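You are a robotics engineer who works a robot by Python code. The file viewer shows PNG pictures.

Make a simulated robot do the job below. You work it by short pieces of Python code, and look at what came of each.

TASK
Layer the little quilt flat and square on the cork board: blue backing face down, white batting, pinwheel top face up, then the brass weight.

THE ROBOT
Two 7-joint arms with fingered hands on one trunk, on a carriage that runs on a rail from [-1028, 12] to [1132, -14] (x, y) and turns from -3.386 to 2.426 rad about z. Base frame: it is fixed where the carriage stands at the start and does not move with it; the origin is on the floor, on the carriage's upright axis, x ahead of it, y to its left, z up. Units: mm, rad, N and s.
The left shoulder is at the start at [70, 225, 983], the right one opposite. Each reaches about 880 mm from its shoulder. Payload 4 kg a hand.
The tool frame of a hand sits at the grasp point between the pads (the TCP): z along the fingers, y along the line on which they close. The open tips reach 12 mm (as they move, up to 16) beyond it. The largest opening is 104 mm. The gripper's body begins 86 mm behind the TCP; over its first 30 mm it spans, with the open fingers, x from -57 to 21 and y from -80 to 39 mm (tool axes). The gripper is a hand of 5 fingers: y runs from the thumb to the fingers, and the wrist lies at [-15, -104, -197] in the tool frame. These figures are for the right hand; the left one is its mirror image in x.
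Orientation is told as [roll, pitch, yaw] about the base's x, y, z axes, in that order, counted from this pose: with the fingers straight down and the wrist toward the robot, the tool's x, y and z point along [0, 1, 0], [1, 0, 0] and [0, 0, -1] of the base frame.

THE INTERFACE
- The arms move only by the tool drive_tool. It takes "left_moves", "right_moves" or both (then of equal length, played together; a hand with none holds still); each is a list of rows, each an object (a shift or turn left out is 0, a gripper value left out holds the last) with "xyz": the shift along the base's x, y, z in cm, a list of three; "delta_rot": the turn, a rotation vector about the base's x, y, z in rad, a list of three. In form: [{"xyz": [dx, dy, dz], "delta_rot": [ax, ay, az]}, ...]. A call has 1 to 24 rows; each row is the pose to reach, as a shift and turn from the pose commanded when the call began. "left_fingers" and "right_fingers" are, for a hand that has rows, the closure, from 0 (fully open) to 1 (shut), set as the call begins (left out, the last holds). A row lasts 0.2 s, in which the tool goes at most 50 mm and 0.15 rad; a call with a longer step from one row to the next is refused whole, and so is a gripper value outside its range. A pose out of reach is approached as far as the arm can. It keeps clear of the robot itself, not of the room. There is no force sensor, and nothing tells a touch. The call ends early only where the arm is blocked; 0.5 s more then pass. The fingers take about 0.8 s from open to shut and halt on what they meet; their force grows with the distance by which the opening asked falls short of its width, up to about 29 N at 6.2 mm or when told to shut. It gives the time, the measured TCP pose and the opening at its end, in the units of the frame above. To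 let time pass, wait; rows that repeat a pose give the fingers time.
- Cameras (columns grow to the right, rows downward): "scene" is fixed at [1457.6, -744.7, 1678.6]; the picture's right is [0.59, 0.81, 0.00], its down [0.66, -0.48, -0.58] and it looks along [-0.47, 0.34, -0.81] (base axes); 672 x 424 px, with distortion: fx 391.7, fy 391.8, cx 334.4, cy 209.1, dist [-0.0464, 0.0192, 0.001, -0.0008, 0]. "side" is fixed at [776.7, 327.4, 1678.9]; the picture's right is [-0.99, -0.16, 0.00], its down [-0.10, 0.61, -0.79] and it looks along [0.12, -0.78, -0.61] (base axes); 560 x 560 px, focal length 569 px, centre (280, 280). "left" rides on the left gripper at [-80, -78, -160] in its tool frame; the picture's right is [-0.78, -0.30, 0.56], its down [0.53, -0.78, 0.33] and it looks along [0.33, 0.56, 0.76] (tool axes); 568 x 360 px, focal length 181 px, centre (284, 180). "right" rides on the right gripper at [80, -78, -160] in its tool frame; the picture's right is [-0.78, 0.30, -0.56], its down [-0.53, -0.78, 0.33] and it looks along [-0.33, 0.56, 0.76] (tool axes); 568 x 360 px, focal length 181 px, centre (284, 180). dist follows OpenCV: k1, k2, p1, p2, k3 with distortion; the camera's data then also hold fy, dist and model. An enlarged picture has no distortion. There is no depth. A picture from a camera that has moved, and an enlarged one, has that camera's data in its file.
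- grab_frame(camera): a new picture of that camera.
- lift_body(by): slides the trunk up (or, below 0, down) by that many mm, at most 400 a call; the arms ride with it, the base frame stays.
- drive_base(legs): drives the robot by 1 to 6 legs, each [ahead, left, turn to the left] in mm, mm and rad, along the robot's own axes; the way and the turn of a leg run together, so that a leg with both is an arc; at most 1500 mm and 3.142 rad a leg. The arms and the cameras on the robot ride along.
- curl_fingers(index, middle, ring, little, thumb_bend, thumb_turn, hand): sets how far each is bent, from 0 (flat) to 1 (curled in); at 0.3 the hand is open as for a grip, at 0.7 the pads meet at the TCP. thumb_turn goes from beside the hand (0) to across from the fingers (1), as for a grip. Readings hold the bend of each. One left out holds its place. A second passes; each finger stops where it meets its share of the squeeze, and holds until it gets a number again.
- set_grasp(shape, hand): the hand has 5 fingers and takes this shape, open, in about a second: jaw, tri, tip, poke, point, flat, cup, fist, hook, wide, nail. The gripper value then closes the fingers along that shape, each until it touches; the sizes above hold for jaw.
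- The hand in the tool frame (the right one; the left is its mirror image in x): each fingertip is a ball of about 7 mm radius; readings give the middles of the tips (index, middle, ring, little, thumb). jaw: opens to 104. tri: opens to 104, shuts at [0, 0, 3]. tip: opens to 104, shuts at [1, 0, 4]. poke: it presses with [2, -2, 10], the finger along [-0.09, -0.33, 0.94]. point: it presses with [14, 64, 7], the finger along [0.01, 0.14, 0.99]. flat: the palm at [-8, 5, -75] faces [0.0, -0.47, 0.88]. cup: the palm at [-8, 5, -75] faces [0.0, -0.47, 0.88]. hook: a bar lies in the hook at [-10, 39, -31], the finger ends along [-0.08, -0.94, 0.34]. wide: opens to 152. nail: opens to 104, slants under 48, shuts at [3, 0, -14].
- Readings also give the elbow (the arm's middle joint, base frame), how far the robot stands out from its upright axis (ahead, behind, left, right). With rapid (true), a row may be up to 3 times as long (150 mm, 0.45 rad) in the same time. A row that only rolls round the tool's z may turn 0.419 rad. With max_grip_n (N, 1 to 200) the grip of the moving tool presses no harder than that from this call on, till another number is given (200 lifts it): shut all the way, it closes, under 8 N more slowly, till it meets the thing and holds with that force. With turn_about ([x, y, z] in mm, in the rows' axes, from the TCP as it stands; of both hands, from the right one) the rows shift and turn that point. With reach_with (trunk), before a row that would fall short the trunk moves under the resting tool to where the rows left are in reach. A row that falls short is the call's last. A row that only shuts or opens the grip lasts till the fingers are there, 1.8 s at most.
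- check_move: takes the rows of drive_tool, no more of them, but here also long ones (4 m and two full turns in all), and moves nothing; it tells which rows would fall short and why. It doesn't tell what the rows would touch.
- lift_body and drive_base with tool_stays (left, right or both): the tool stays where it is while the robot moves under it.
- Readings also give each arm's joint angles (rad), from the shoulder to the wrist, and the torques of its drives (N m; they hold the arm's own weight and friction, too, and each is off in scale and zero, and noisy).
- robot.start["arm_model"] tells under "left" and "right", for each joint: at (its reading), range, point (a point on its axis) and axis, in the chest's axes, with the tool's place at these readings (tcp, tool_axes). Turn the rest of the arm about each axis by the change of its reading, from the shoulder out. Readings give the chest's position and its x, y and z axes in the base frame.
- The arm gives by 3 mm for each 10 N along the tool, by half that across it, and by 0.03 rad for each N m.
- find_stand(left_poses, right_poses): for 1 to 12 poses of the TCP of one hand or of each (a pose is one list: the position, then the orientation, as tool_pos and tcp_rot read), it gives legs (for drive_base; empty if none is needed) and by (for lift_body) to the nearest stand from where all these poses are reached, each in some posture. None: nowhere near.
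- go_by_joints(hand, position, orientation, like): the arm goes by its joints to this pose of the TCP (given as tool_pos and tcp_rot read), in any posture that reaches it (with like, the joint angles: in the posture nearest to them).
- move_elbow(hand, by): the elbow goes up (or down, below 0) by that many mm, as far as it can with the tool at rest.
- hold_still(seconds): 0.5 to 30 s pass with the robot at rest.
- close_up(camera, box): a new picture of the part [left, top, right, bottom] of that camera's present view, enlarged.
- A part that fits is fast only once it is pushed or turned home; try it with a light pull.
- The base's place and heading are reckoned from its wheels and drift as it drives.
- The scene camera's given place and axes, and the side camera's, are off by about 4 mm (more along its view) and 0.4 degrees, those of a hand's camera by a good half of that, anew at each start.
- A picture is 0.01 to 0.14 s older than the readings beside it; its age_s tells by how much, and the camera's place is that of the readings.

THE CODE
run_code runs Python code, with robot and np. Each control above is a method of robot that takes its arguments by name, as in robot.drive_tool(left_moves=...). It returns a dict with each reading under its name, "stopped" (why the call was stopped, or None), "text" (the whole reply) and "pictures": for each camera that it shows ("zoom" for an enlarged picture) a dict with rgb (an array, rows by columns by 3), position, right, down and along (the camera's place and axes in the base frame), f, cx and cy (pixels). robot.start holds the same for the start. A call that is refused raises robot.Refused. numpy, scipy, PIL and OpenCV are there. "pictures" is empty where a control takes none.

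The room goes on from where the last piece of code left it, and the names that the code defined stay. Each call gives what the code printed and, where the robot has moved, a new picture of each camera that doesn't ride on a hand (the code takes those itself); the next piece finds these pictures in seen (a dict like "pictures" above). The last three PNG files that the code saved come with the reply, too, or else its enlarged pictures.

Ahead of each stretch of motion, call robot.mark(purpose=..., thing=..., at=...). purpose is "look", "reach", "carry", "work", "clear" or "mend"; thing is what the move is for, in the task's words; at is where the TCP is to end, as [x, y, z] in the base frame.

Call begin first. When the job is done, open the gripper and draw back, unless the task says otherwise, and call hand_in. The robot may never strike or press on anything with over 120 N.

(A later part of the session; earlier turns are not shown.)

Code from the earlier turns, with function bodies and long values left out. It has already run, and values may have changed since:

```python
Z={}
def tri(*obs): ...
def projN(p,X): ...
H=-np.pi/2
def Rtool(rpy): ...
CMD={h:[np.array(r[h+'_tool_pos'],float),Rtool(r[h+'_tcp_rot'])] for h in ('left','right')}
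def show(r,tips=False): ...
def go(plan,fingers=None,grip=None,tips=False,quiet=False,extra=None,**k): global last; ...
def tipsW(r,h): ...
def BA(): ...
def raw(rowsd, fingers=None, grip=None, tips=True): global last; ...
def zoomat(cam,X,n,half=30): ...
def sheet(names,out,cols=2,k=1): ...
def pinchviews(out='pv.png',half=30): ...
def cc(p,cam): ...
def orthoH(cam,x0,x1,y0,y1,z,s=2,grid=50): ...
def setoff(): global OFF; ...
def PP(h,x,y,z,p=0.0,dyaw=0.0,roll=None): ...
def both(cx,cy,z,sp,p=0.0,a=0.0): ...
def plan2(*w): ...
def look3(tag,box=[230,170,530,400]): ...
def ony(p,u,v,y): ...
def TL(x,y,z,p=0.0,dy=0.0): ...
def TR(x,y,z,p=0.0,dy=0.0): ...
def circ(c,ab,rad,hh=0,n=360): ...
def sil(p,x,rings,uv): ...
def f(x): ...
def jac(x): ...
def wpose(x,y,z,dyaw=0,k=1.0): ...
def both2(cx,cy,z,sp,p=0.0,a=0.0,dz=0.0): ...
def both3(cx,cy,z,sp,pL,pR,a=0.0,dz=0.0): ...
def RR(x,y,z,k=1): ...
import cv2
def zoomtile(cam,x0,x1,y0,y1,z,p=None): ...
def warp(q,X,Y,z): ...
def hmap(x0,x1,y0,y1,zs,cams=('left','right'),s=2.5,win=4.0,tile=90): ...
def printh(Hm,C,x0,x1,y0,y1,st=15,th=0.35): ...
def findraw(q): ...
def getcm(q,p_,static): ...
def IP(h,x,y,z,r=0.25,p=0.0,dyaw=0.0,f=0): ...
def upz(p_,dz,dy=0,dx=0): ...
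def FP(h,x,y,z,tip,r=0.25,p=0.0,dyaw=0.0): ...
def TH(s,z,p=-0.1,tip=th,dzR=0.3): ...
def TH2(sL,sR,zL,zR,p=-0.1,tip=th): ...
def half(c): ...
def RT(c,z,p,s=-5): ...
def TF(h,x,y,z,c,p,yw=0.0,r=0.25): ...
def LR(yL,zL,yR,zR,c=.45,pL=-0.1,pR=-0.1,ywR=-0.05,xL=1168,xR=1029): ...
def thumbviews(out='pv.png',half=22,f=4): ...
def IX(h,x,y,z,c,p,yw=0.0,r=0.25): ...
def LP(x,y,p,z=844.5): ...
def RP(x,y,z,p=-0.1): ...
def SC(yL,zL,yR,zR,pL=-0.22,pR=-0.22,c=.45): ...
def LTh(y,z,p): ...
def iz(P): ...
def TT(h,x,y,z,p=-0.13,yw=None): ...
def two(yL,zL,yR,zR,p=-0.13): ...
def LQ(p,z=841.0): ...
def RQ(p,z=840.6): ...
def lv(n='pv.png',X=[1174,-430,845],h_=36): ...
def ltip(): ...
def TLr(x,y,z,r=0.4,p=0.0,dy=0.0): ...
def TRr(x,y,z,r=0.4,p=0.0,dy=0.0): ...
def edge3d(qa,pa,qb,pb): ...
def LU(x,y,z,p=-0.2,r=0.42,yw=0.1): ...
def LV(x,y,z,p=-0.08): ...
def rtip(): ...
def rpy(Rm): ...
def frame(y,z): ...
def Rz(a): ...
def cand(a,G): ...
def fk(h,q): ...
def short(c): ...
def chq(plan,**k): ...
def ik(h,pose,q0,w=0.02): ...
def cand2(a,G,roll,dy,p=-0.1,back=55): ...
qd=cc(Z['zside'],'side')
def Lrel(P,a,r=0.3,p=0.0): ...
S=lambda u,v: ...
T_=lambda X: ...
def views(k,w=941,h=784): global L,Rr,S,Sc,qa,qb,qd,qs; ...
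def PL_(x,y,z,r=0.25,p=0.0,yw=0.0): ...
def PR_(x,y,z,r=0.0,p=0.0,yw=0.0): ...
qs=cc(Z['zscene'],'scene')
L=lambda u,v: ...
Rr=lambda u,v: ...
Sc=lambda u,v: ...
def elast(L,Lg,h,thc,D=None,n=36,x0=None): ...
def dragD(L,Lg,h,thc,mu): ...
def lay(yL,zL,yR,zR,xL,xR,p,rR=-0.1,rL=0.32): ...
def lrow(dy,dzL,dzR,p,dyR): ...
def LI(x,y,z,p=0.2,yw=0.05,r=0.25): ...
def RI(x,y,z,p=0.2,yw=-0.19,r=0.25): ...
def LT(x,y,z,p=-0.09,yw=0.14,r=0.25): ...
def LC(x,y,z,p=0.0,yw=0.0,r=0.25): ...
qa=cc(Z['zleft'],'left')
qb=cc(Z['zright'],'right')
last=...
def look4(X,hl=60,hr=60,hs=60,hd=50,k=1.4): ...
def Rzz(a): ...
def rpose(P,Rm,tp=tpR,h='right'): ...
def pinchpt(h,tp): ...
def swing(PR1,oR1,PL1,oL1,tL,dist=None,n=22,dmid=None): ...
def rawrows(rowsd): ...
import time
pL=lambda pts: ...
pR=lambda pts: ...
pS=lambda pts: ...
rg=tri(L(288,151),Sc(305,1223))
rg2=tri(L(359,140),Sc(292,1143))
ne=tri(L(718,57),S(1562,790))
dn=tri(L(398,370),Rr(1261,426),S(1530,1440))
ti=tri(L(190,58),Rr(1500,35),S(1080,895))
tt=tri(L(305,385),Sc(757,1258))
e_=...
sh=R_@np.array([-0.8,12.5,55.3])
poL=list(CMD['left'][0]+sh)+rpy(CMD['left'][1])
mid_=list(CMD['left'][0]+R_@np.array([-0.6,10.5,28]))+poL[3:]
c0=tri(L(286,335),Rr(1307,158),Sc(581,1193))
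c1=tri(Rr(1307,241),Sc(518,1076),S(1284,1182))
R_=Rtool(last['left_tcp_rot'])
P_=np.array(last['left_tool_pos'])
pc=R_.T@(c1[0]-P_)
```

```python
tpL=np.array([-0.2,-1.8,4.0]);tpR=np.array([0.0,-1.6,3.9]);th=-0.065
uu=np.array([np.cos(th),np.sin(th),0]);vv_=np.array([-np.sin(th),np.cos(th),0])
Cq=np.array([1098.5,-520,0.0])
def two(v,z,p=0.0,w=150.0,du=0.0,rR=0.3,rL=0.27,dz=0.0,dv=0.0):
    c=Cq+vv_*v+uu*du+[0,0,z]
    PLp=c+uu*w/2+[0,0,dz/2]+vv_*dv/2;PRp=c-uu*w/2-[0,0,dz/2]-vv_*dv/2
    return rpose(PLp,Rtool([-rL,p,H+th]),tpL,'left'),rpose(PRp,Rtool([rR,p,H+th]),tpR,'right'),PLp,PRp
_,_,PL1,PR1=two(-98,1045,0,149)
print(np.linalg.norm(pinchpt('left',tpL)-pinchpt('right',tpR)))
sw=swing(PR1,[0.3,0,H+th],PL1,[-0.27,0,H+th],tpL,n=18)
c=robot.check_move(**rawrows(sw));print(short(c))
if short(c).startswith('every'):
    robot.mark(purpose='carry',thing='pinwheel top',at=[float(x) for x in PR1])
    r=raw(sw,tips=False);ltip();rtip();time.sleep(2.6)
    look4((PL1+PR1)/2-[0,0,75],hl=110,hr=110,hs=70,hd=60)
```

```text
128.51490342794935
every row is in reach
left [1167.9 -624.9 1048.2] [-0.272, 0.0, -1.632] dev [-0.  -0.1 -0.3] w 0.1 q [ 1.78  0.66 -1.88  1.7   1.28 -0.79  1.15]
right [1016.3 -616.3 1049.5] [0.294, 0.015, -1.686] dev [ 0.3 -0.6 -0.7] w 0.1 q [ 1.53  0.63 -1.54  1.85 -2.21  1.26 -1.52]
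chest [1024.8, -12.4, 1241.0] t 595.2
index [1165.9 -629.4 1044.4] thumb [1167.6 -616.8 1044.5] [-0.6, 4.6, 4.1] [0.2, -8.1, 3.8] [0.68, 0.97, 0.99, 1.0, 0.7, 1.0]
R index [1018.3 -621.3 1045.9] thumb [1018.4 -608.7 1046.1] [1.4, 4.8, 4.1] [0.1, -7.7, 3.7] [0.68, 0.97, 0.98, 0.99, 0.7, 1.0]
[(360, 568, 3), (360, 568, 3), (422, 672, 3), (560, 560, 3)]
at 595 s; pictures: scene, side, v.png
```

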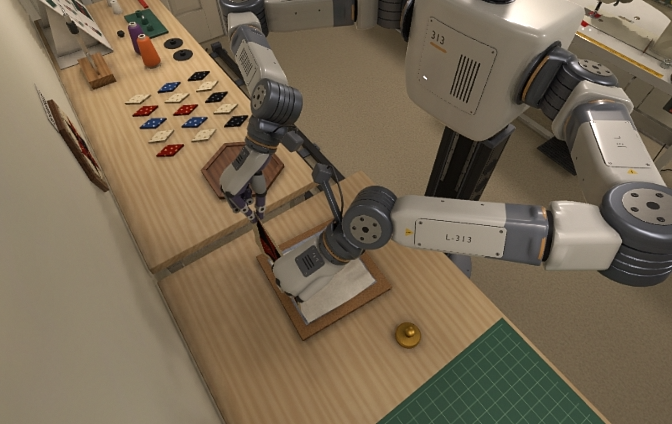

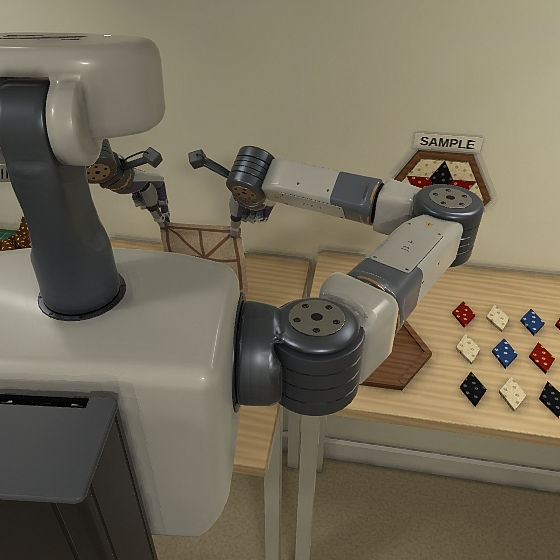

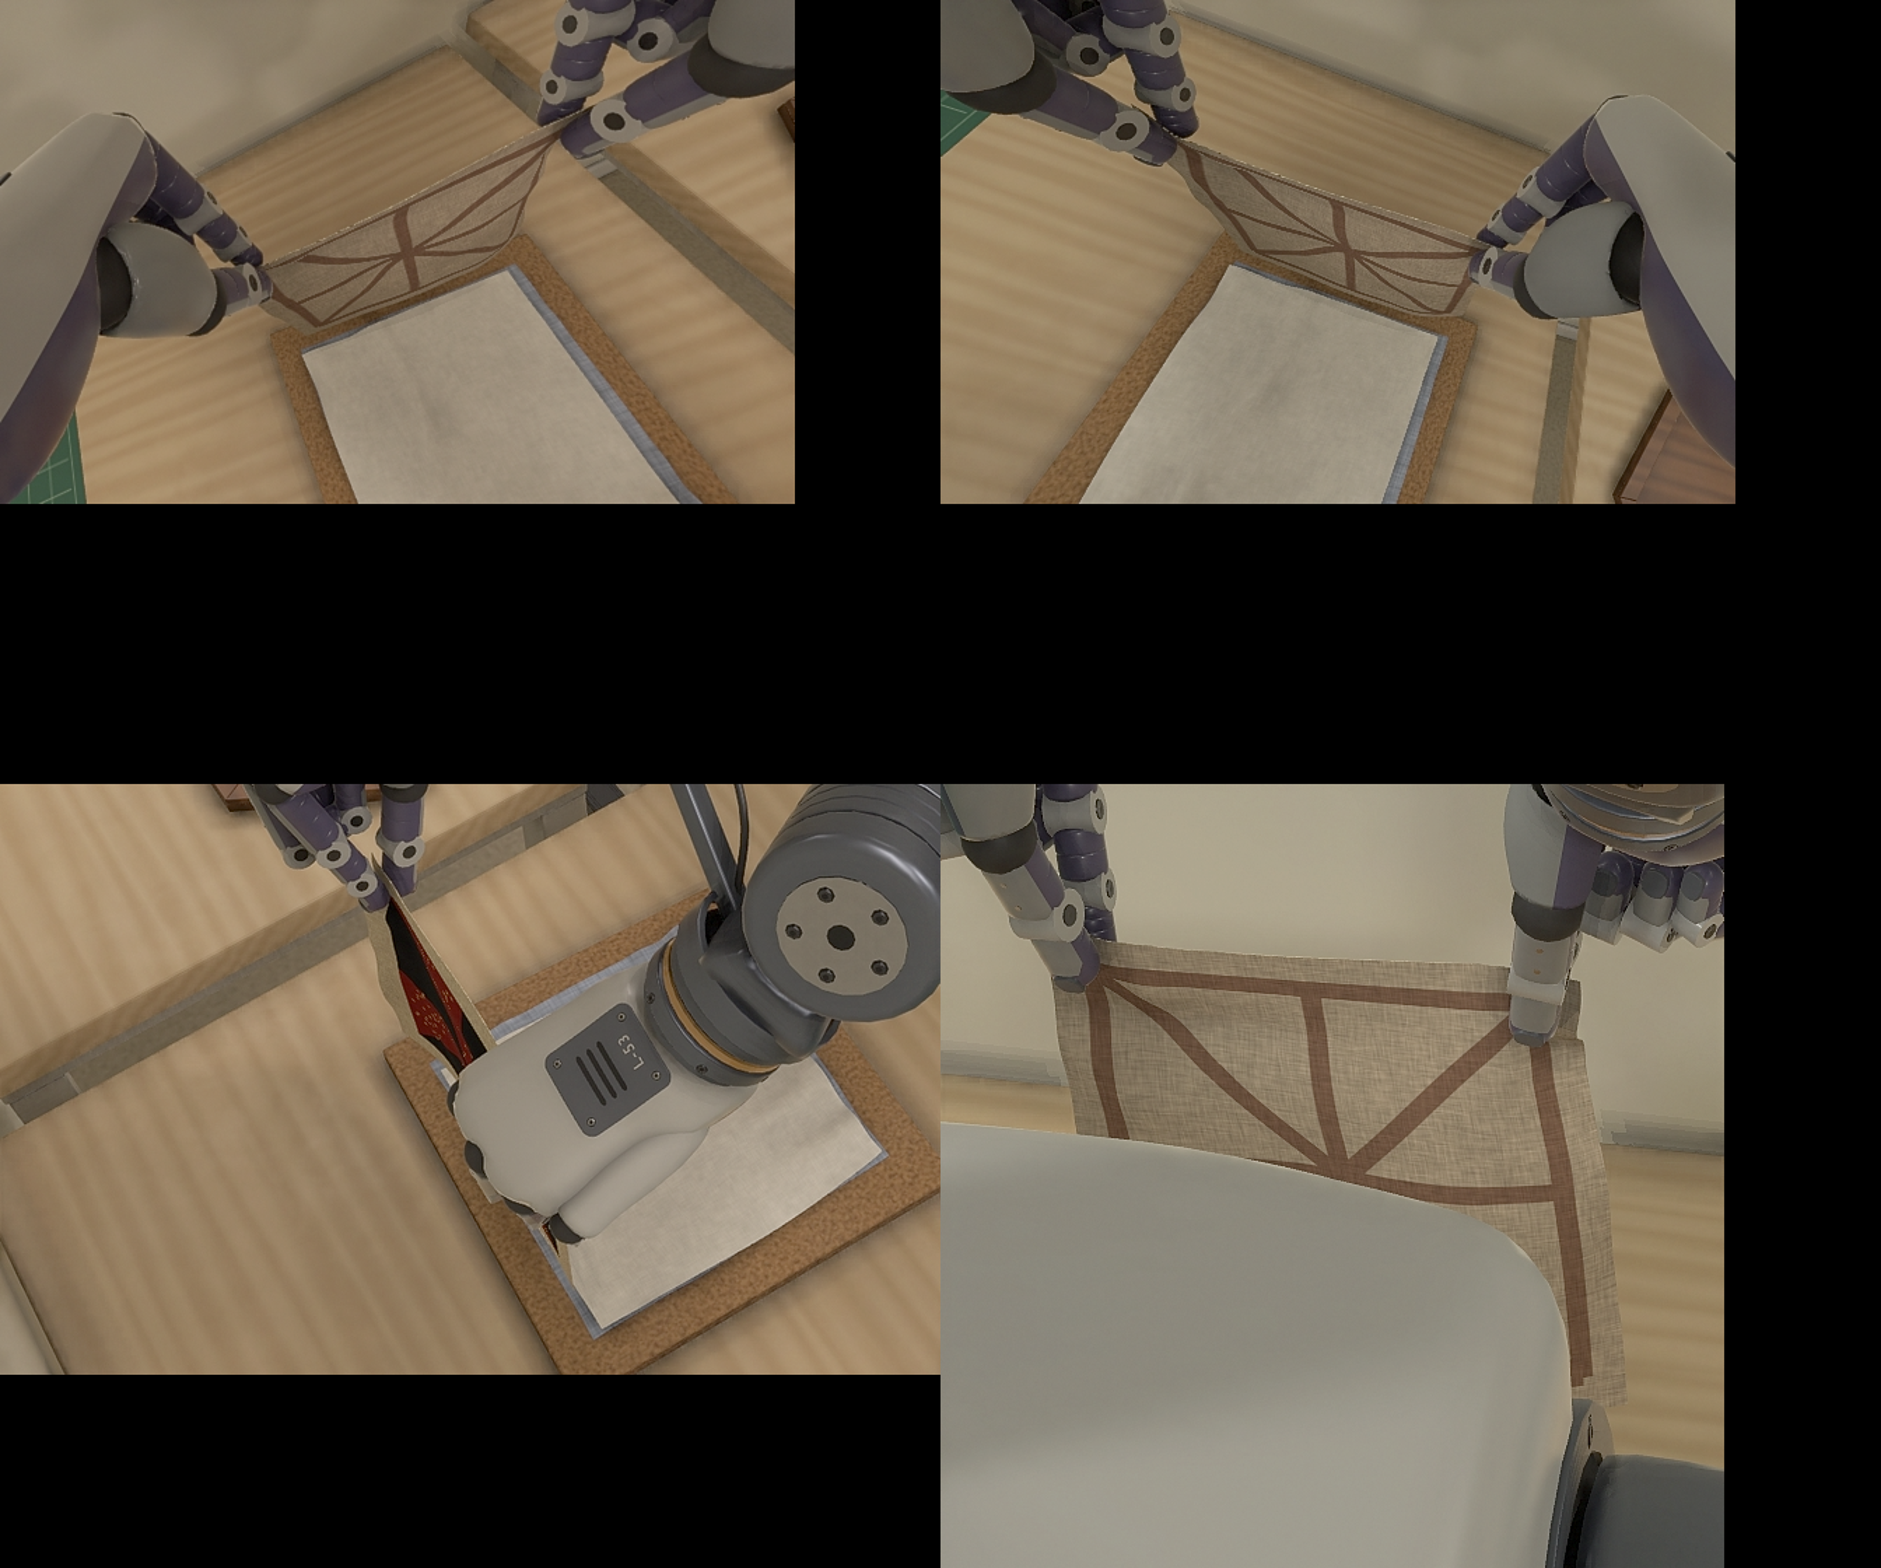

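```python
CMD['right'][1]=Rtool([0.296,0.013,-1.685])
zoomat('left',[1092,-618,905],'zleft',58);zoomat('right',[1092,-618,905],'zright',58)
sheet(['zleft','zright'],'v.png',cols=1,k=2.4)
import os
os.remove('zleft.png');os.remove('zright.png')
```

```text
at 595 s; pictures: v.png
```

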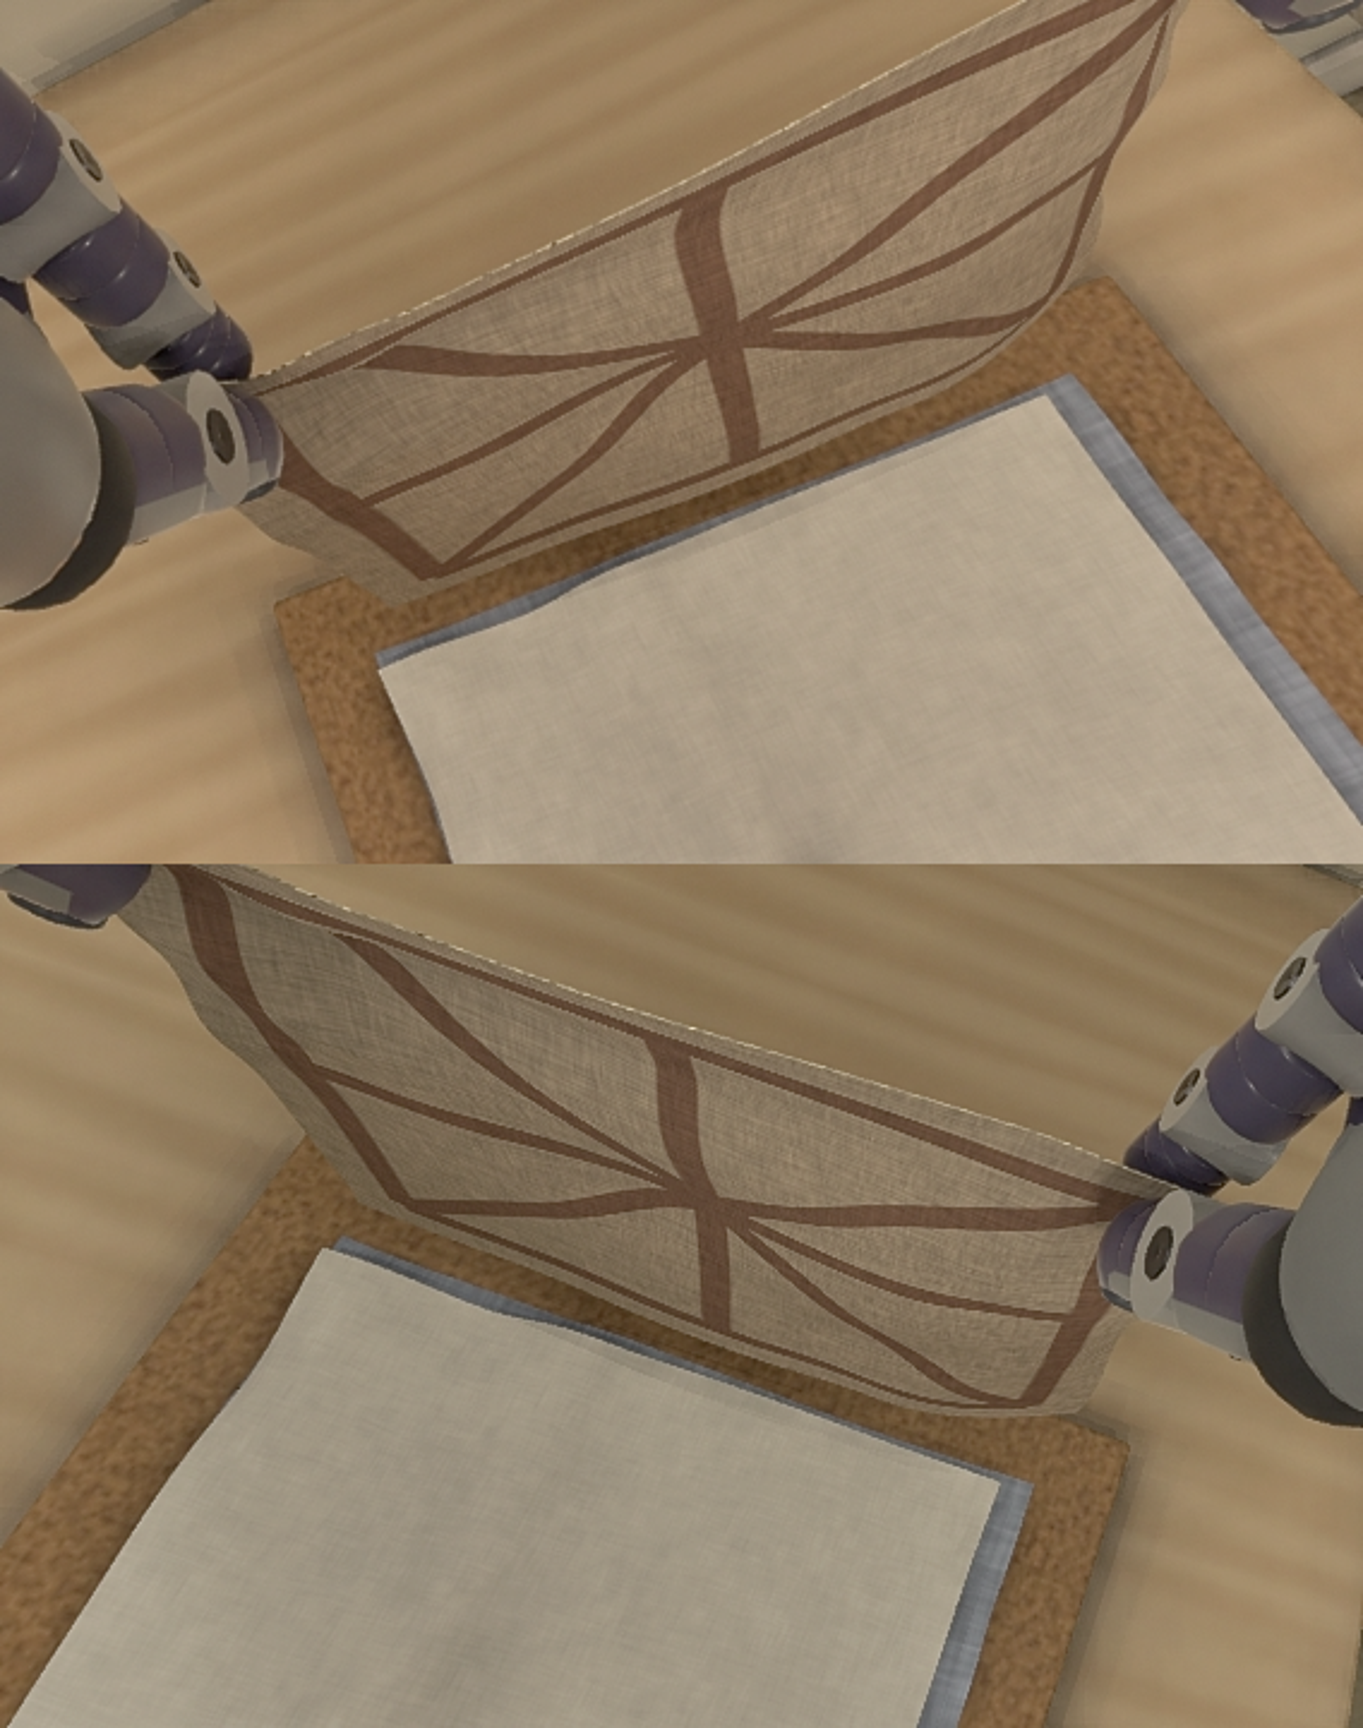

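```python
def pair(k=2.4):
    global qa,qb,A_,B_
    qa=cc(Z['zleft'],'left');qb=cc(Z['zright'],'right')
    A_=lambda u,v:(qa,u/k,v/k);B_=lambda u,v:(qb,u/k,v/k-360)
def uvz(P): P=np.array(P)-Cq;return np.round([P@uu,P@vv_,P[2]],1)
pair()
for n_,a,b in [('botL',(391,606),(362,1205)),('botLin',(424,580),(394,1202)),('botMid',(746,464),(717,1333)),('botR',(1073,292),(1086,1413)),('botRin',(1048,303),(1035,1407)),('centre',(727,338),(708,1206)),('midL',(362,504),(313,1073)),('midR',(1100,164),(1067,1319)),('topMid',(705,197),(670,1048)),
               ('batFL',(379,668),(323,1247)),('batFR',(1047,394),(1000,1481)),('bluFL',(378,655),(340,1237)),('bluFR',(1074,374),(1033,1486))]:
    t=tri(A_(*a),B_(*b));print(n_,t[0],uvz(t[0]),t[1])
print(uvz(pinchpt('left',tpL)),uvz(pinchpt('right',tpR)))
```

```text
botL [1174.8 -624.4  867.1] [ 82.9 -99.2 867.1] [0.5, 0.5]
botLin [1163.3 -622.8  884.2] [ 71.3 -98.4 884.2] [0.2, 0.2]
botMid [1084.3 -614.   886.2] [ -8.1 -94.7 886.2] [0.0, 0.0]
botR [ 989.  -624.4  856.2] [-102.5 -111.3  856.2] [2.4, 2.4]
botRin [1006.3 -617.7  883. ] [ -85.7 -103.5  883. ] [0.9, 0.9]
centre [1087.6 -619.1  965.3] [ -4.4 -99.6 965.3] [0.4, 0.4]
midL [1162.6 -623.1  961. ] [ 70.7 -98.7 961. ] [0.6, 0.6]
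midR [1016.3 -617.   967.3] [ -75.7 -102.1  967.3] [0.2, 0.2]
topMid [1092.7 -619.3 1033.7] [   0.7  -99.5 1033.7] [0.4, 0.4]
batFL [1187.7 -618.1  838. ] [ 95.4 -92.1 838. ] [0.2, 0.2]
batFR [1004.  -607.1  838. ] [-88.6 -93.1 838. ] [0.4, 0.4]
bluFL [1187.1 -622.4  832.9] [ 95.1 -96.4 832.9] [0.1, 0.1]
bluFR [ 994.3 -608.9  834.5] [-98.2 -95.5 834.5] [0.3, 0.3]
[  74.5  -98.  1045. ] [ -74.4  -98.  1045. ]
at 595 s; pictures: none, as the robot has not moved
```

```python
def LP(v,h,p=0.0,du=1.0,w=150.0,dz=7.0,dv=0.0,rR=0.33,rL=0.24):
    a,b,_,_=two(v,836+h-dz/2,p,w,du,rR,rL,dz,dv);return a,b
def laypath(ws,**k):
    ps=[LP(*w_[:3],**{**k,**(w_[3] if len(w_)>3 else {})}) for w_ in ws];return {'left':[p[0] for p in ps],'right':[p[1] for p in ps]}
v0=-101
ws=[(v0,190,0),(v0+2,175,0),(v0+13,170,-0.03),(v0+31,165,-0.08),(v0+47,156,-0.1),(v0+63,140,-0.1),(v0+82,120,-0.12),(v0+101,100,-0.15)]
plan=laypath(ws)
print(chq(plan,step=9))
for pe in (-0.4,-0.55,-0.7):
    print(pe,chq(laypath(ws+[(35,60,pe*0.7),(68,30,pe)]),step=14))
```

```text
every row is in reach
-0.4 right hand would fall short: row 18, 19, 20, 21, 22, 23, 24 (row 18: joint 3, 5 at its end (1 is at the shoulder); short by 9.0 mm and 0.035 rad; another posture of the arm reaches the last pose; with reach_with the robot looks for a place from which the rows 
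-0.55 right hand would fall short: row 17, 18, 19, 20, 21, 22, 23, 24 (row 17: joint 5 at its end (1 is at the shoulder); short by 9.0 mm and 0.035 rad; another posture of the arm reaches the last pose; with reach_with the robot looks for a place from which the rows
-0.7 right hand would fall short: row 16, 17, 18, 19, 20, 21, 22, 23, 24 (row 16: joint 5 at its end (1 is at the shoulder); short by 7.0 mm and 0.035 rad; another posture of the arm reaches the last pose; with reach_with the robot looks for a place from which the
at 595 s; pictures: scene, side
```

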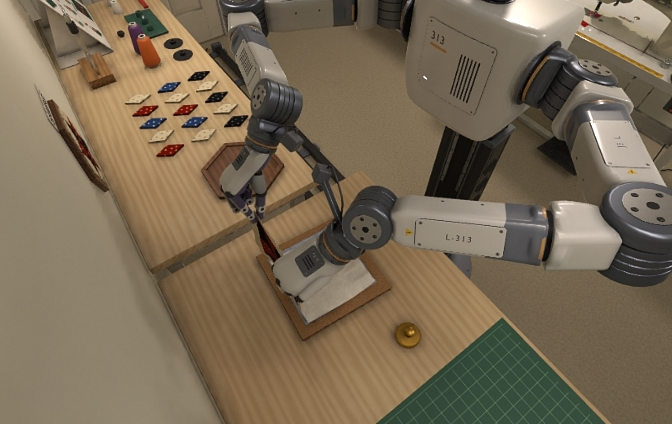

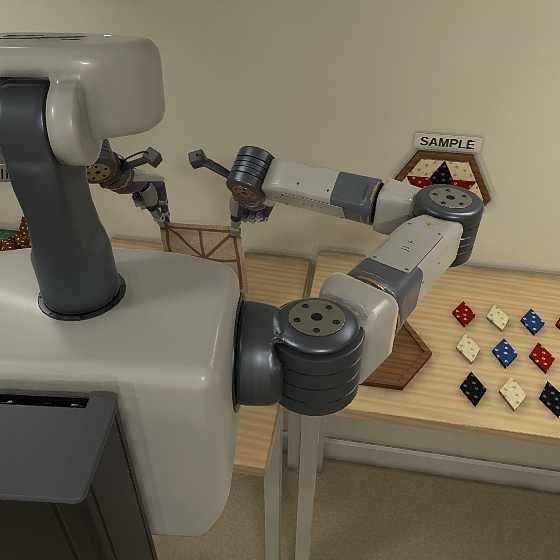

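```python
print(last['trunk travel left (down, up)'],last['robot x, y, heading'])
qR=np.array(last['right_joint angles']);qL=np.array(last['left_joint angles'])
def track(h,poses,q0,dzt=0,dx=0):
    q=np.array(q0);out=[]
    for p in poses:
        p2=list(np.array(p[:3])-[dx,0,dzt])+list(p[3:]);q,e=ik(h,p2,q,w=0.02);out.append((q,e,fk(h,q)[2][3]+[dx,0,dzt]))
    return out
for pe in (-0.4,-0.6):
  for rR in (0.33,0.1):
    pl=laypath(ws+[(35,60,pe*0.7),(68,30,pe)],rR=rR)
    for dzt in (0,-100,-200,-280):
        o=track('right',pl['right'],qR,dzt);ol=track('left',pl['left'],qL,dzt)
        print(pe,rR,dzt,'R',o[-1][0].round(2),round(max(x[1] for x in o),3),o[-1][2].round(),'| L',ol[-1][0].round(2),round(max(x[1] for x in ol),3),ol[-1][2].round())
```

```text
[-733.0, 207.0] [1024.3, -14.4, -1.469]
-0.4 0.33 0 R [ 1.63  0.   -2.56  2.18 -2.85  1.65 -0.21] 0.225 [ 852. -442. 1245.] | L [ 1.07  0.94 -1.92  2.21 -0.36 -0.98  1.96] 0.0 [1537. -218. 1131.]
-0.4 0.33 -100 R [ 1.91  0.08 -2.53  2.41 -2.85  1.6  -0.18] 0.002 [ 826. -430. 1239.] | L [ 1.36  1.01 -1.93  2.42 -0.06 -1.05  1.84] 0.0 [1552. -221. 1093.]
-0.4 0.33 -200 R [ 1.48  0.54 -1.71  2.5  -2.81  1.8  -1.06] 0.09 [ 679. -418. 1011.] | L [ 1.69  1.05 -1.86  2.5   0.39 -1.04  1.71] 0.082 [1558. -215. 1058.]
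-0.4 0.33 -280 R [ 1.7   0.55 -1.52  2.5  -2.45  1.8  -1.09] 0.106 [ 678. -417. 1002.] | L [ 1.92  1.06 -1.74  2.5   0.78 -1.08  1.59] 0.07 [1559. -203. 1020.]
-0.4 0.1 0 R [ 1.52  0.09 -2.43  2.14 -2.85  1.76 -0.5 ] 0.001 [ 824. -443. 1207.] | L [ 1.07  0.94 -1.92  2.21 -0.36 -0.98  1.96] 0.0 [1537. -218. 1131.]
-0.4 0.1 -100 R [ 1.49  0.33 -2.05  2.34 -2.85  1.9  -0.88] 0.0 [ 748. -438. 1105.] | L [ 1.36  1.01 -1.93  2.42 -0.06 -1.05  1.84] 0.0 [1552. -221. 1093.]
-0.4 0.1 -200 R [ 1.63  0.38 -1.77  2.45 -2.59  1.97 -1.01] 0.0 [ 733. -436. 1055.] | L [ 1.69  1.05 -1.86  2.5   0.39 -1.04  1.71] 0.082 [1558. -215. 1058.]
-0.4 0.1 -280 R [ 1.81  0.4  -1.59  2.44 -2.31  1.96 -1.08] 0.0 [ 724. -426. 1037.] | L [ 1.92  1.06 -1.74  2.5   0.78 -1.08  1.59] 0.07 [1559. -203. 1020.]
-0.6 0.33 0 R [ 1.54 -0.08 -2.56  2.12 -2.85  1.89 -0.22] 0.359 [ 879. -436. 1212.] | L [ 0.96  0.93 -1.94  2.16 -0.73 -1.06  2.1 ] 0.0 [1534. -207. 1111.]
-0.6 0.33 -100 R [ 1.82 -0.06 -2.56  2.37 -2.85  1.88 -0.14] 0.085 [ 872. -432. 1207.] | L [ 1.21  1.02 -1.95  2.41 -0.45 -1.1   1.95] 0.0 [1553. -209. 1067.]
-0.6 0.33 -200 R [ 1.87  0.25 -2.21  2.5  -2.85  1.88 -0.56] 0.13 [ 770. -432. 1126.] | L [ 1.55  1.09 -1.91  2.5  -0.04 -1.    1.84] 0.217 [1564. -204. 1031.]
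-0.6 0.33 -280 R [ 1.66  0.43 -1.62  2.5  -2.71  1.98 -1.09] 0.254 [ 717. -431.  987.] | L [ 1.88  1.1  -1.81  2.5   0.51 -0.97  1.65] 0.301 [1565. -195. 1009.]
-0.6 0.1 0 R [ 1.48 -0.08 -2.56  2.08 -2.85  1.95 -0.35] 0.024 [ 878. -434. 1195.] | L [ 0.96  0.93 -1.94  2.16 -0.73 -1.06  2.1 ] 0.0 [1534. -207. 1111.]
-0.6 0.1 -100 R [ 1.69  0.02 -2.37  2.32 -2.76  2.   -0.46] 0.001 [ 847. -442. 1168.] | L [ 1.21  1.02 -1.95  2.41 -0.45 -1.1   1.95] 0.0 [1553. -209. 1067.]
-0.6 0.1 -200 R [ 1.88  0.16 -2.11  2.47 -2.59  2.   -0.65] 0.001 [ 802. -432. 1133.] | L [ 1.55  1.09 -1.91  2.5  -0.04 -1.    1.84] 0.217 [1564. -204. 1031.]
-0.6 0.1 -280 R [ 1.97  0.29 -1.83  2.5  -2.43  2.   -0.86] 0.0 [ 761. -418. 1084.] | L [ 1.88  1.1  -1.81  2.5   0.51 -0.97  1.65] 0.301 [1565. -195. 1009.]
at 595 s; pictures: none, as the robot has not moved
```

```python
def LP(v,h,p=0.0,du=1.0,w=150.0,dz=7.0,dv=0.0,rR=0.33,rL=0.24,yR=0.0,yL=0.0,pR=None):
    _,_,PLp,PRp=two(v,836+h-dz/2,p,w,du,rR,rL,dz,dv)
    return rpose(PLp,Rtool([-rL,p,H+th+yL]),tpL,'left'),rpose(PRp,Rtool([rR,p if pR is None else pR,H+th+yR]),tpR,'right')
for pe in (-0.4,-0.55):
  for rR,yR in ((0.33,0.2),(0.33,0.35),(0.2,0.1),(0.2,0.2),(0.2,0.3),(0.1,0.1),(0.1,0.2),(0.0,0.0),(0.0,0.1)):
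    w2=ws[:-1]+[ws[-1]+({'rR':0.33*0.7+0.3*rR,'yR':yR*0.3},),(35,60,pe*0.7,{'rR':0.33*0.25+0.75*rR,'yR':yR*0.75}),(68,30,pe,{'rR':rR,'yR':yR})]
    print(pe,rR,yR,chq(laypath(w2),step=14)[:130])
```

```text
-0.4 0.33 0.2 right hand would fall short: row 16, 17, 18, 19, 20, 21, 22, 23, 24 (row 16: joint 5 at its end (1 is at the shoulder); short by 6
-0.4 0.33 0.35 right hand would fall short: row 16, 17, 18, 19, 20, 21, 22, 23, 24 (row 16: joint 5 at its end (1 is at the shoulder); short by 5
-0.4 0.2 0.1 right hand would fall short: row 20, 21, 22, 23, 24 (row 20: joint 3, 5 at its end (1 is at the shoulder); short by 13.0 mm and 0.
-0.4 0.2 0.2 right hand would fall short: row 17, 18, 19, 20, 21, 22, 23, 24 (row 17: joint 5 at its end (1 is at the shoulder); short by 8.0 m
-0.4 0.2 0.3 right hand would fall short: row 17, 18, 19, 20, 21, 22, 23, 24 (row 17: joint 5 at its end (1 is at the shoulder); short by 11.0 
-0.4 0.1 0.1 every row is in reach
-0.4 0.1 0.2 right hand would fall short: row 20, 21, 22, 23, 24 (row 20: joint 3, 5 at its end (1 is at the shoulder); short by 8.0 mm and 0.0
-0.4 0.0 0.0 every row is in reach
-0.4 0.0 0.1 every row is in reach
-0.55 0.33 0.2 right hand would fall short: row 16, 17, 18, 19, 20, 21, 22, 23, 24 (row 16: joint 5 at its end (1 is at the shoulder); short by 7
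-0.55 0.33 0.35 right hand would fall short: row 16, 17, 18, 19, 20, 21, 22, 23, 24 (row 16: joint 5 at its end (1 is at the shoulder); short by 8
-0.55 0.2 0.1 right hand would fall short: row 18, 19, 20, 21, 22, 23, 24 (row 18: joint 3, 5 at its end (1 is at the shoulder); short by 8.0 mm
-0.55 0.2 0.2 right hand would fall short: row 17, 18, 19, 20, 21, 22, 23, 24 (row 17: joint 5 at its end (1 is at the shoulder); short by 11.0 
-0.55 0.2 0.3 right hand would fall short: row 17, 18, 19, 20, 21, 22, 23, 24 (row 17: joint 5 at its end (1 is at the shoulder); short by 14.0 
-0.55 0.1 0.1 right hand would fall short: row 21, 22, 23, 24 (row 21: joint 3, 5 at its end (1 is at the shoulder); short by 12.0 mm and 0.052 
-0.55 0.1 0.2 right hand would fall short: row 19, 20, 21, 22, 23, 24 (row 19: joint 3, 5 at its end (1 is at the shoulder); short by 13.0 mm an
-0.55 0.0 0.0 every row is in reach
-0.55 0.0 0.1 every row is in reach
at 595 s; pictures: scene, side
```

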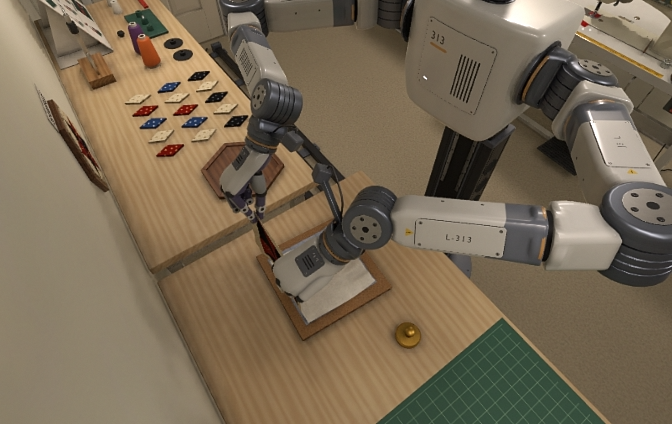

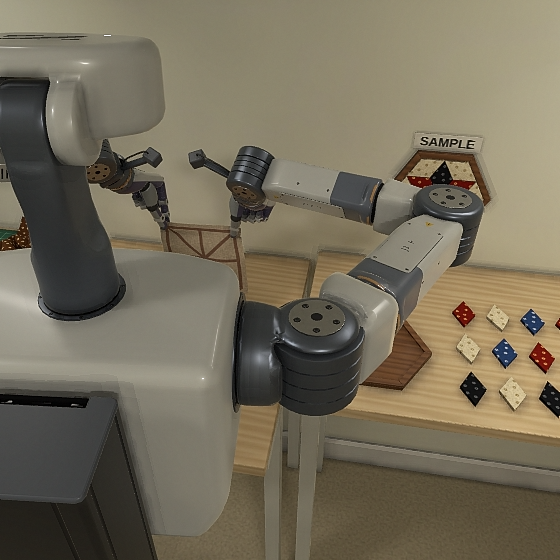

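```python
robot.mark(purpose='carry',thing='pinwheel top',at=[float(x) for x in CMD['right'][0]])
r=robot.lift_body(by=-120,tool_stays='both');last=r;show(r);print(r['text'][:400]);ltip();rtip()
for pe in (-0.4,-0.5):
  for rR,yR in ((0.33,0.0),(0.25,0.0),(0.15,0.0),(0.08,0.0)):
    w2=ws[:-1]+[ws[-1]+({'rR':0.33*0.7+0.3*rR,'yR':yR*0.3},),(35,60,pe*0.7,{'rR':0.33*0.25+0.75*rR,'yR':yR*0.75}),(68,30,pe,{'rR':rR,'yR':yR})]
    print(pe,rR,yR,chq(laypath(w2),step=14)[:130])
```

```text
left [1168.5 -624.3 1048.5] [-0.272, 0.0, -1.632] dev [ 0.6  0.5 -0. ] w 0.1 q [ 1.97  0.65 -1.78  1.64  1.54 -0.98  0.99]
right [1016.5 -616.5 1050. ] [0.299, 0.013, -1.683] dev [ 0.5 -0.8 -0.2] w 0.1 q [ 1.74  0.61 -1.43  1.79 -1.97  1.41 -1.63]
chest [1025.2, -12.1, 1118.6] t 597.8
clock: 597.8
left_tool_pos: [1168.5, -624.3, 1048.5]
left_tcp_rot: [-0.272, 0.0, -1.632]
left_gripper_width: 0.1
left_shape: tip
left_bend: [0.68, 0.97, 0.99, 1.0, 0.7, 1.0]
left_fingertips: [[-0.6, 4.6, 4.1], [8.9, -3.8, -53.4], [24.6, -6.1, -60.6], [37.2, -7.6, -66.3], [0.2, -8.1, 3.8]]
left_joint angles: [1.967, 0.651, -1.78, 1.641, 1.541, -0.976, 0.993]
left_joint torques: [14.17, -4.85, 9.3, 
index [1166.5 -628.8 1044.7] thumb [1168.2 -616.2 1044.8] [-0.6, 4.6, 4.1] [0.2, -8.1, 3.8] [0.68, 0.97, 0.99, 1.0, 0.7, 1.0]
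R index [1018.5 -621.5 1046.4] thumb [1018.5 -608.9 1046.6] [1.4, 4.8, 4.1] [0.1, -7.7, 3.7] [0.68, 0.97, 0.98, 0.99, 0.7, 1.0]
-0.4 0.33 0.0 every row is in reach
-0.4 0.25 0.0 every row is in reach
-0.4 0.15 0.0 every row is in reach
-0.4 0.08 0.0 every row is in reach
-0.5 0.33 0.0 every row is in reach
-0.5 0.25 0.0 every row is in reach
-0.5 0.15 0.0 every row is in reach
-0.5 0.08 0.0 every row is in reach
at 598 s; pictures: scene, side
```

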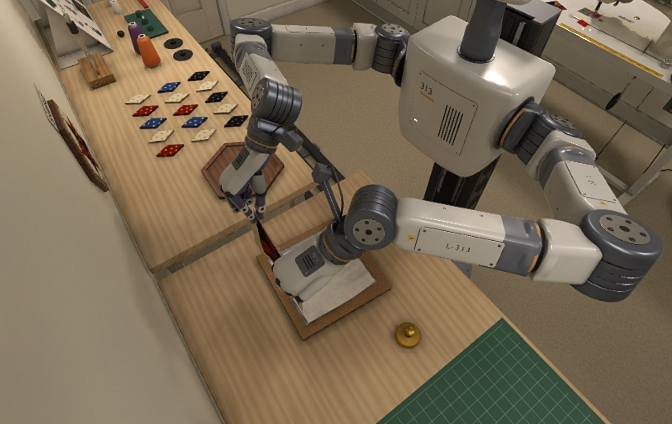

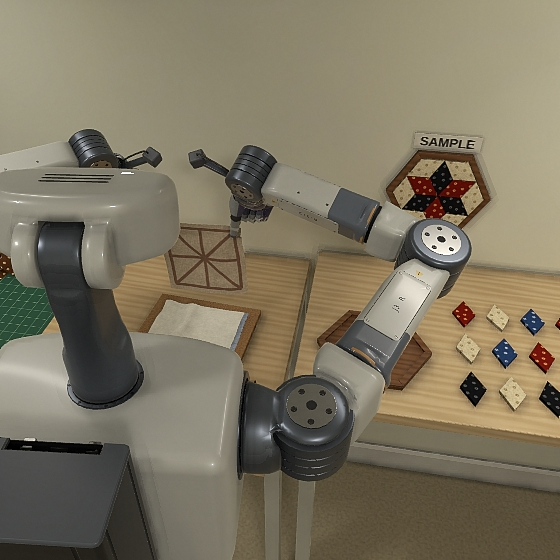

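```python
r=go(laypath([(v0,181,0)],rR=0.3),step=9);ltip();rtip();time.sleep(2.6)
def vplane(cam,v,u0=-125,u1=125,z0=820,z1=1050,s=4):
    p=robot.grab_frame(camera=cam)['pictures'][cam]
    U,Zz=np.meshgrid(np.arange(u1,u0,-1/s),np.arange(z1,z0,-1/s));P=Cq+U[...,None]*uu+v*vv_+Zz[...,None]*np.array([0,0,1.])
    a,b=projN(p,P);Hh,Ww=p['rgb'].shape[:2]
    q=cc(robot.close_up(camera=cam,box=[int(max(0,a.min()-3)),int(max(0,b.min()-3)),int(min(Ww,a.max()+3)),int(min(Hh,b.max()+3))])['pictures']['zoom'],cam)
    a,b=projN(q,P);im=cv2.remap(np.asarray(q['rgb']).astype(np.uint8),a.astype(np.float32),b.astype(np.float32),cv2.INTER_CUBIC)
    for u in range(-120,121,20):
        cv2.putText(im,str(u),(int((u1-u)*s)-10,14),0,0.4,(255,255,0),1)
        for z in range(int(z0),int(z1),20): cv2.drawMarker(im,(int((u1-u)*s),int((z1-z)*s)),(0,255,255),cv2.MARKER_CROSS,5,1)
    for z in range(int(z0),int(z1),20): cv2.putText(im,str(z),(0,int((z1-z)*s)+4),0,0.4,(255,255,0),1)
    return im
sheet([vplane('side',v0)],'o.png',cols=1)
zoomat('left',[1092,-620,865],'zleft',62);zoomat('right',[1092,-620,865],'zright',62)
sheet(['zleft','zright'],'v.png',cols=1,k=2.4);os.remove('zleft.png');os.remove('zright.png')
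```

```text
left [1170.3 -627.3 1019.8] [-0.244, 0.001, -1.634] dev [ 1.2  0.6 -0.7] w 0.1 q [ 1.93  0.65 -1.8   1.66  1.48 -0.95  1.02]
right [1015.8 -619.  1015.3] [0.303, 0.0, -1.629] dev [-0.5 -0.3  0.1] w 0.1 q [ 1.67  0.64 -1.46  1.82 -2.03  1.32 -1.66]
chest [1025.3, -12.0, 1118.7] t 599.3
index [1168.4 -631.8 1016. ] thumb [1170.1 -619.2 1016.1] [-0.6, 4.6, 4.1] [0.2, -8.1, 3.8] [0.68, 0.97, 0.99, 1.0, 0.7, 1.0]
R index [1018.1 -623.9 1011.8] thumb [1017.4 -611.4 1011.8] [1.4, 4.8, 4.1] [0.1, -7.7, 3.7] [0.68, 0.97, 0.98, 0.99, 0.7, 1.0]
at 599 s; pictures: scene, side, o.png, v.png
```

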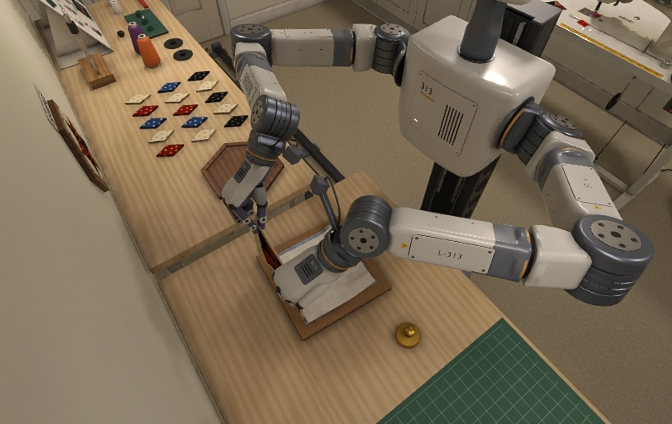

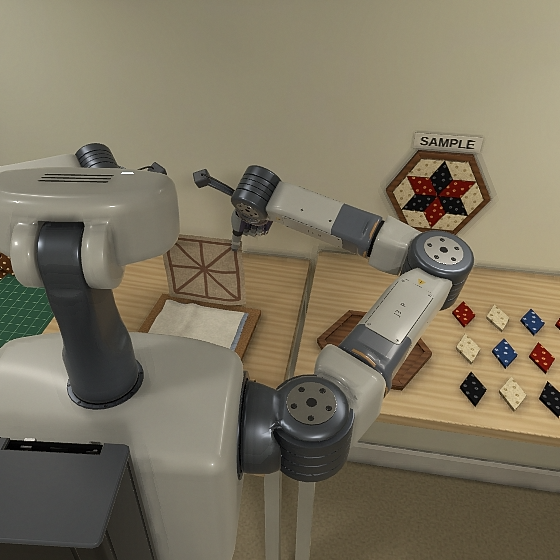

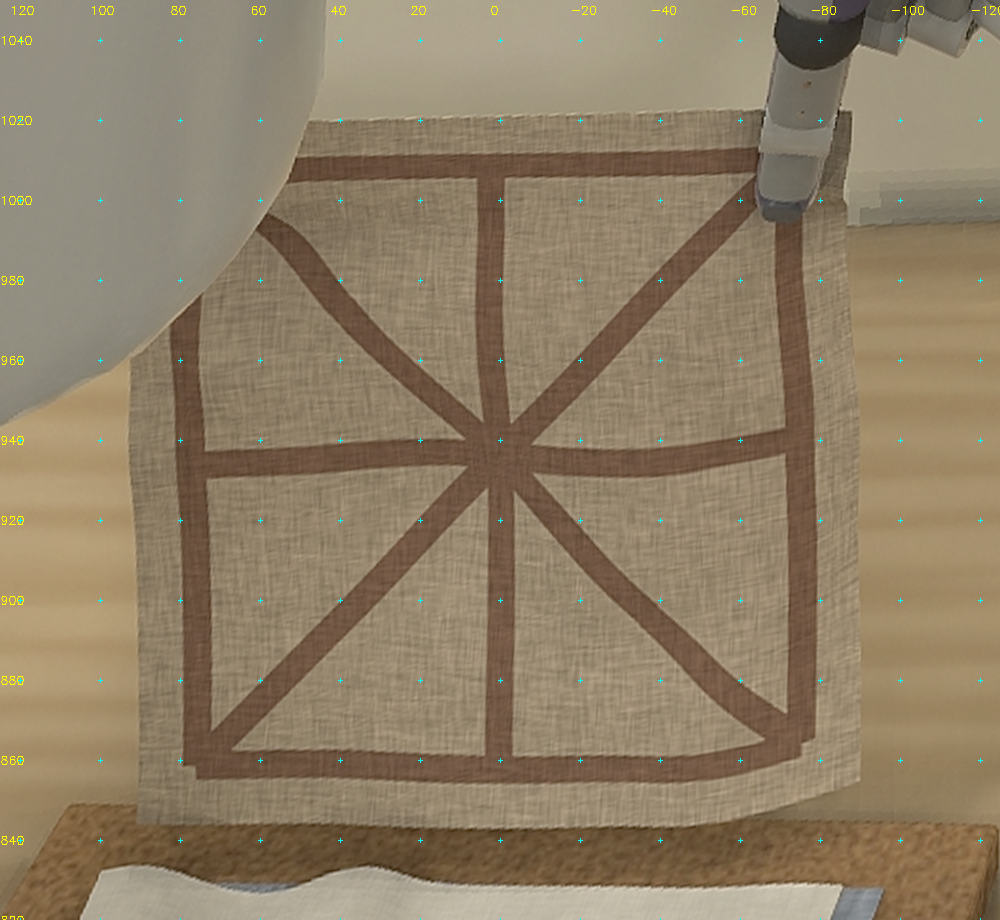

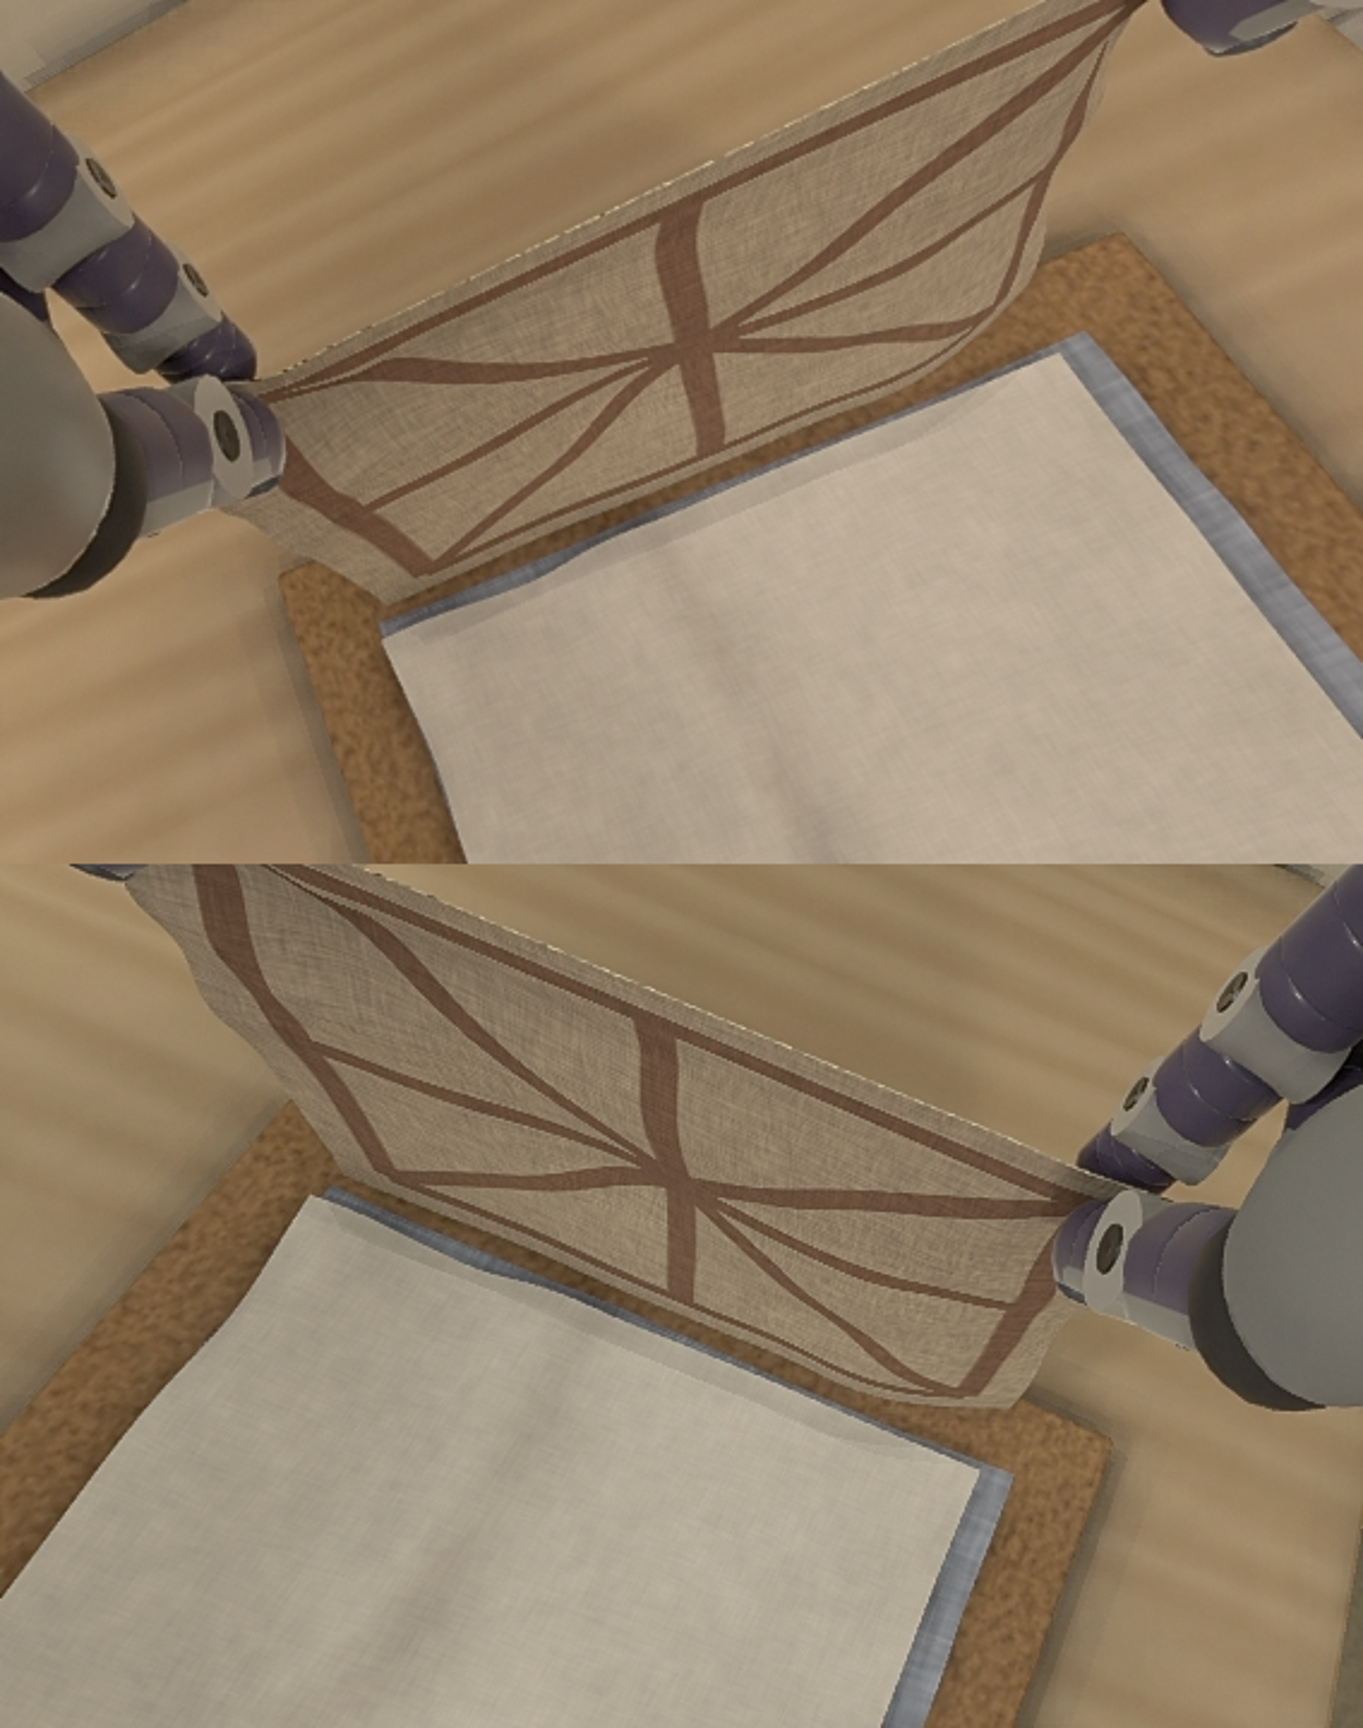

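```python
K=dict(rR=0.3,dz=9.0,du=1.0)
ws=[(v0,172,0),(v0+6,168.5,-0.02),(v0+20,165,-0.05),(v0+35,160,-0.08),(v0+48,152,-0.1),(v0+62,138,-0.1),(v0+81,120,-0.12),(v0+100,100,-0.15)]
robot.mark(purpose='carry',thing='pinwheel top',at=[float(x) for x in LP(*ws[-1],**K)[1][:3]])
r=go(laypath(ws,**K),step=8);ltip();rtip();time.sleep(2)
sheet([orthoH('scene',970,1220,-660,-480,838,5,10)],'o.png',cols=1)
look4([1095,-575,870],hl=100,hr=100,hs=50,hd=60)
```

```text
left [1176.4 -527.1  940.1] [-0.24, -0.15, -1.642] dev [0.8 0.4 0.3] w 0.1 q [ 1.82  0.88 -1.89  2.18  0.86 -0.91  1.5 ]
right [1022.8 -519.2  930.5] [0.306, -0.146, -1.632] dev [-0.1 -0.9 -1.9] w 0.1 q [ 1.51  0.68 -1.59  2.26 -2.48  1.44 -1.25]
chest [1024.6, -11.9, 1119.8] t 604.2
index [1174.5 -532.1  937. ] thumb [1176.2 -519.6  935.2] [-0.6, 4.6, 4.1] [0.2, -8.1, 3.8] [0.68, 0.97, 0.99, 1.0, 0.7, 1.0]
R index [1025.  -524.6  927.7] thumb [1024.4 -512.2  925.9] [1.4, 4.8, 4.1] [0.1, -7.7, 3.7] [0.68, 0.97, 0.98, 0.99, 0.7, 1.0]
[(360, 568, 3), (360, 568, 3), (422, 672, 3), (560, 560, 3)]
at 604 s; pictures: scene, side, o.png, v.png
```

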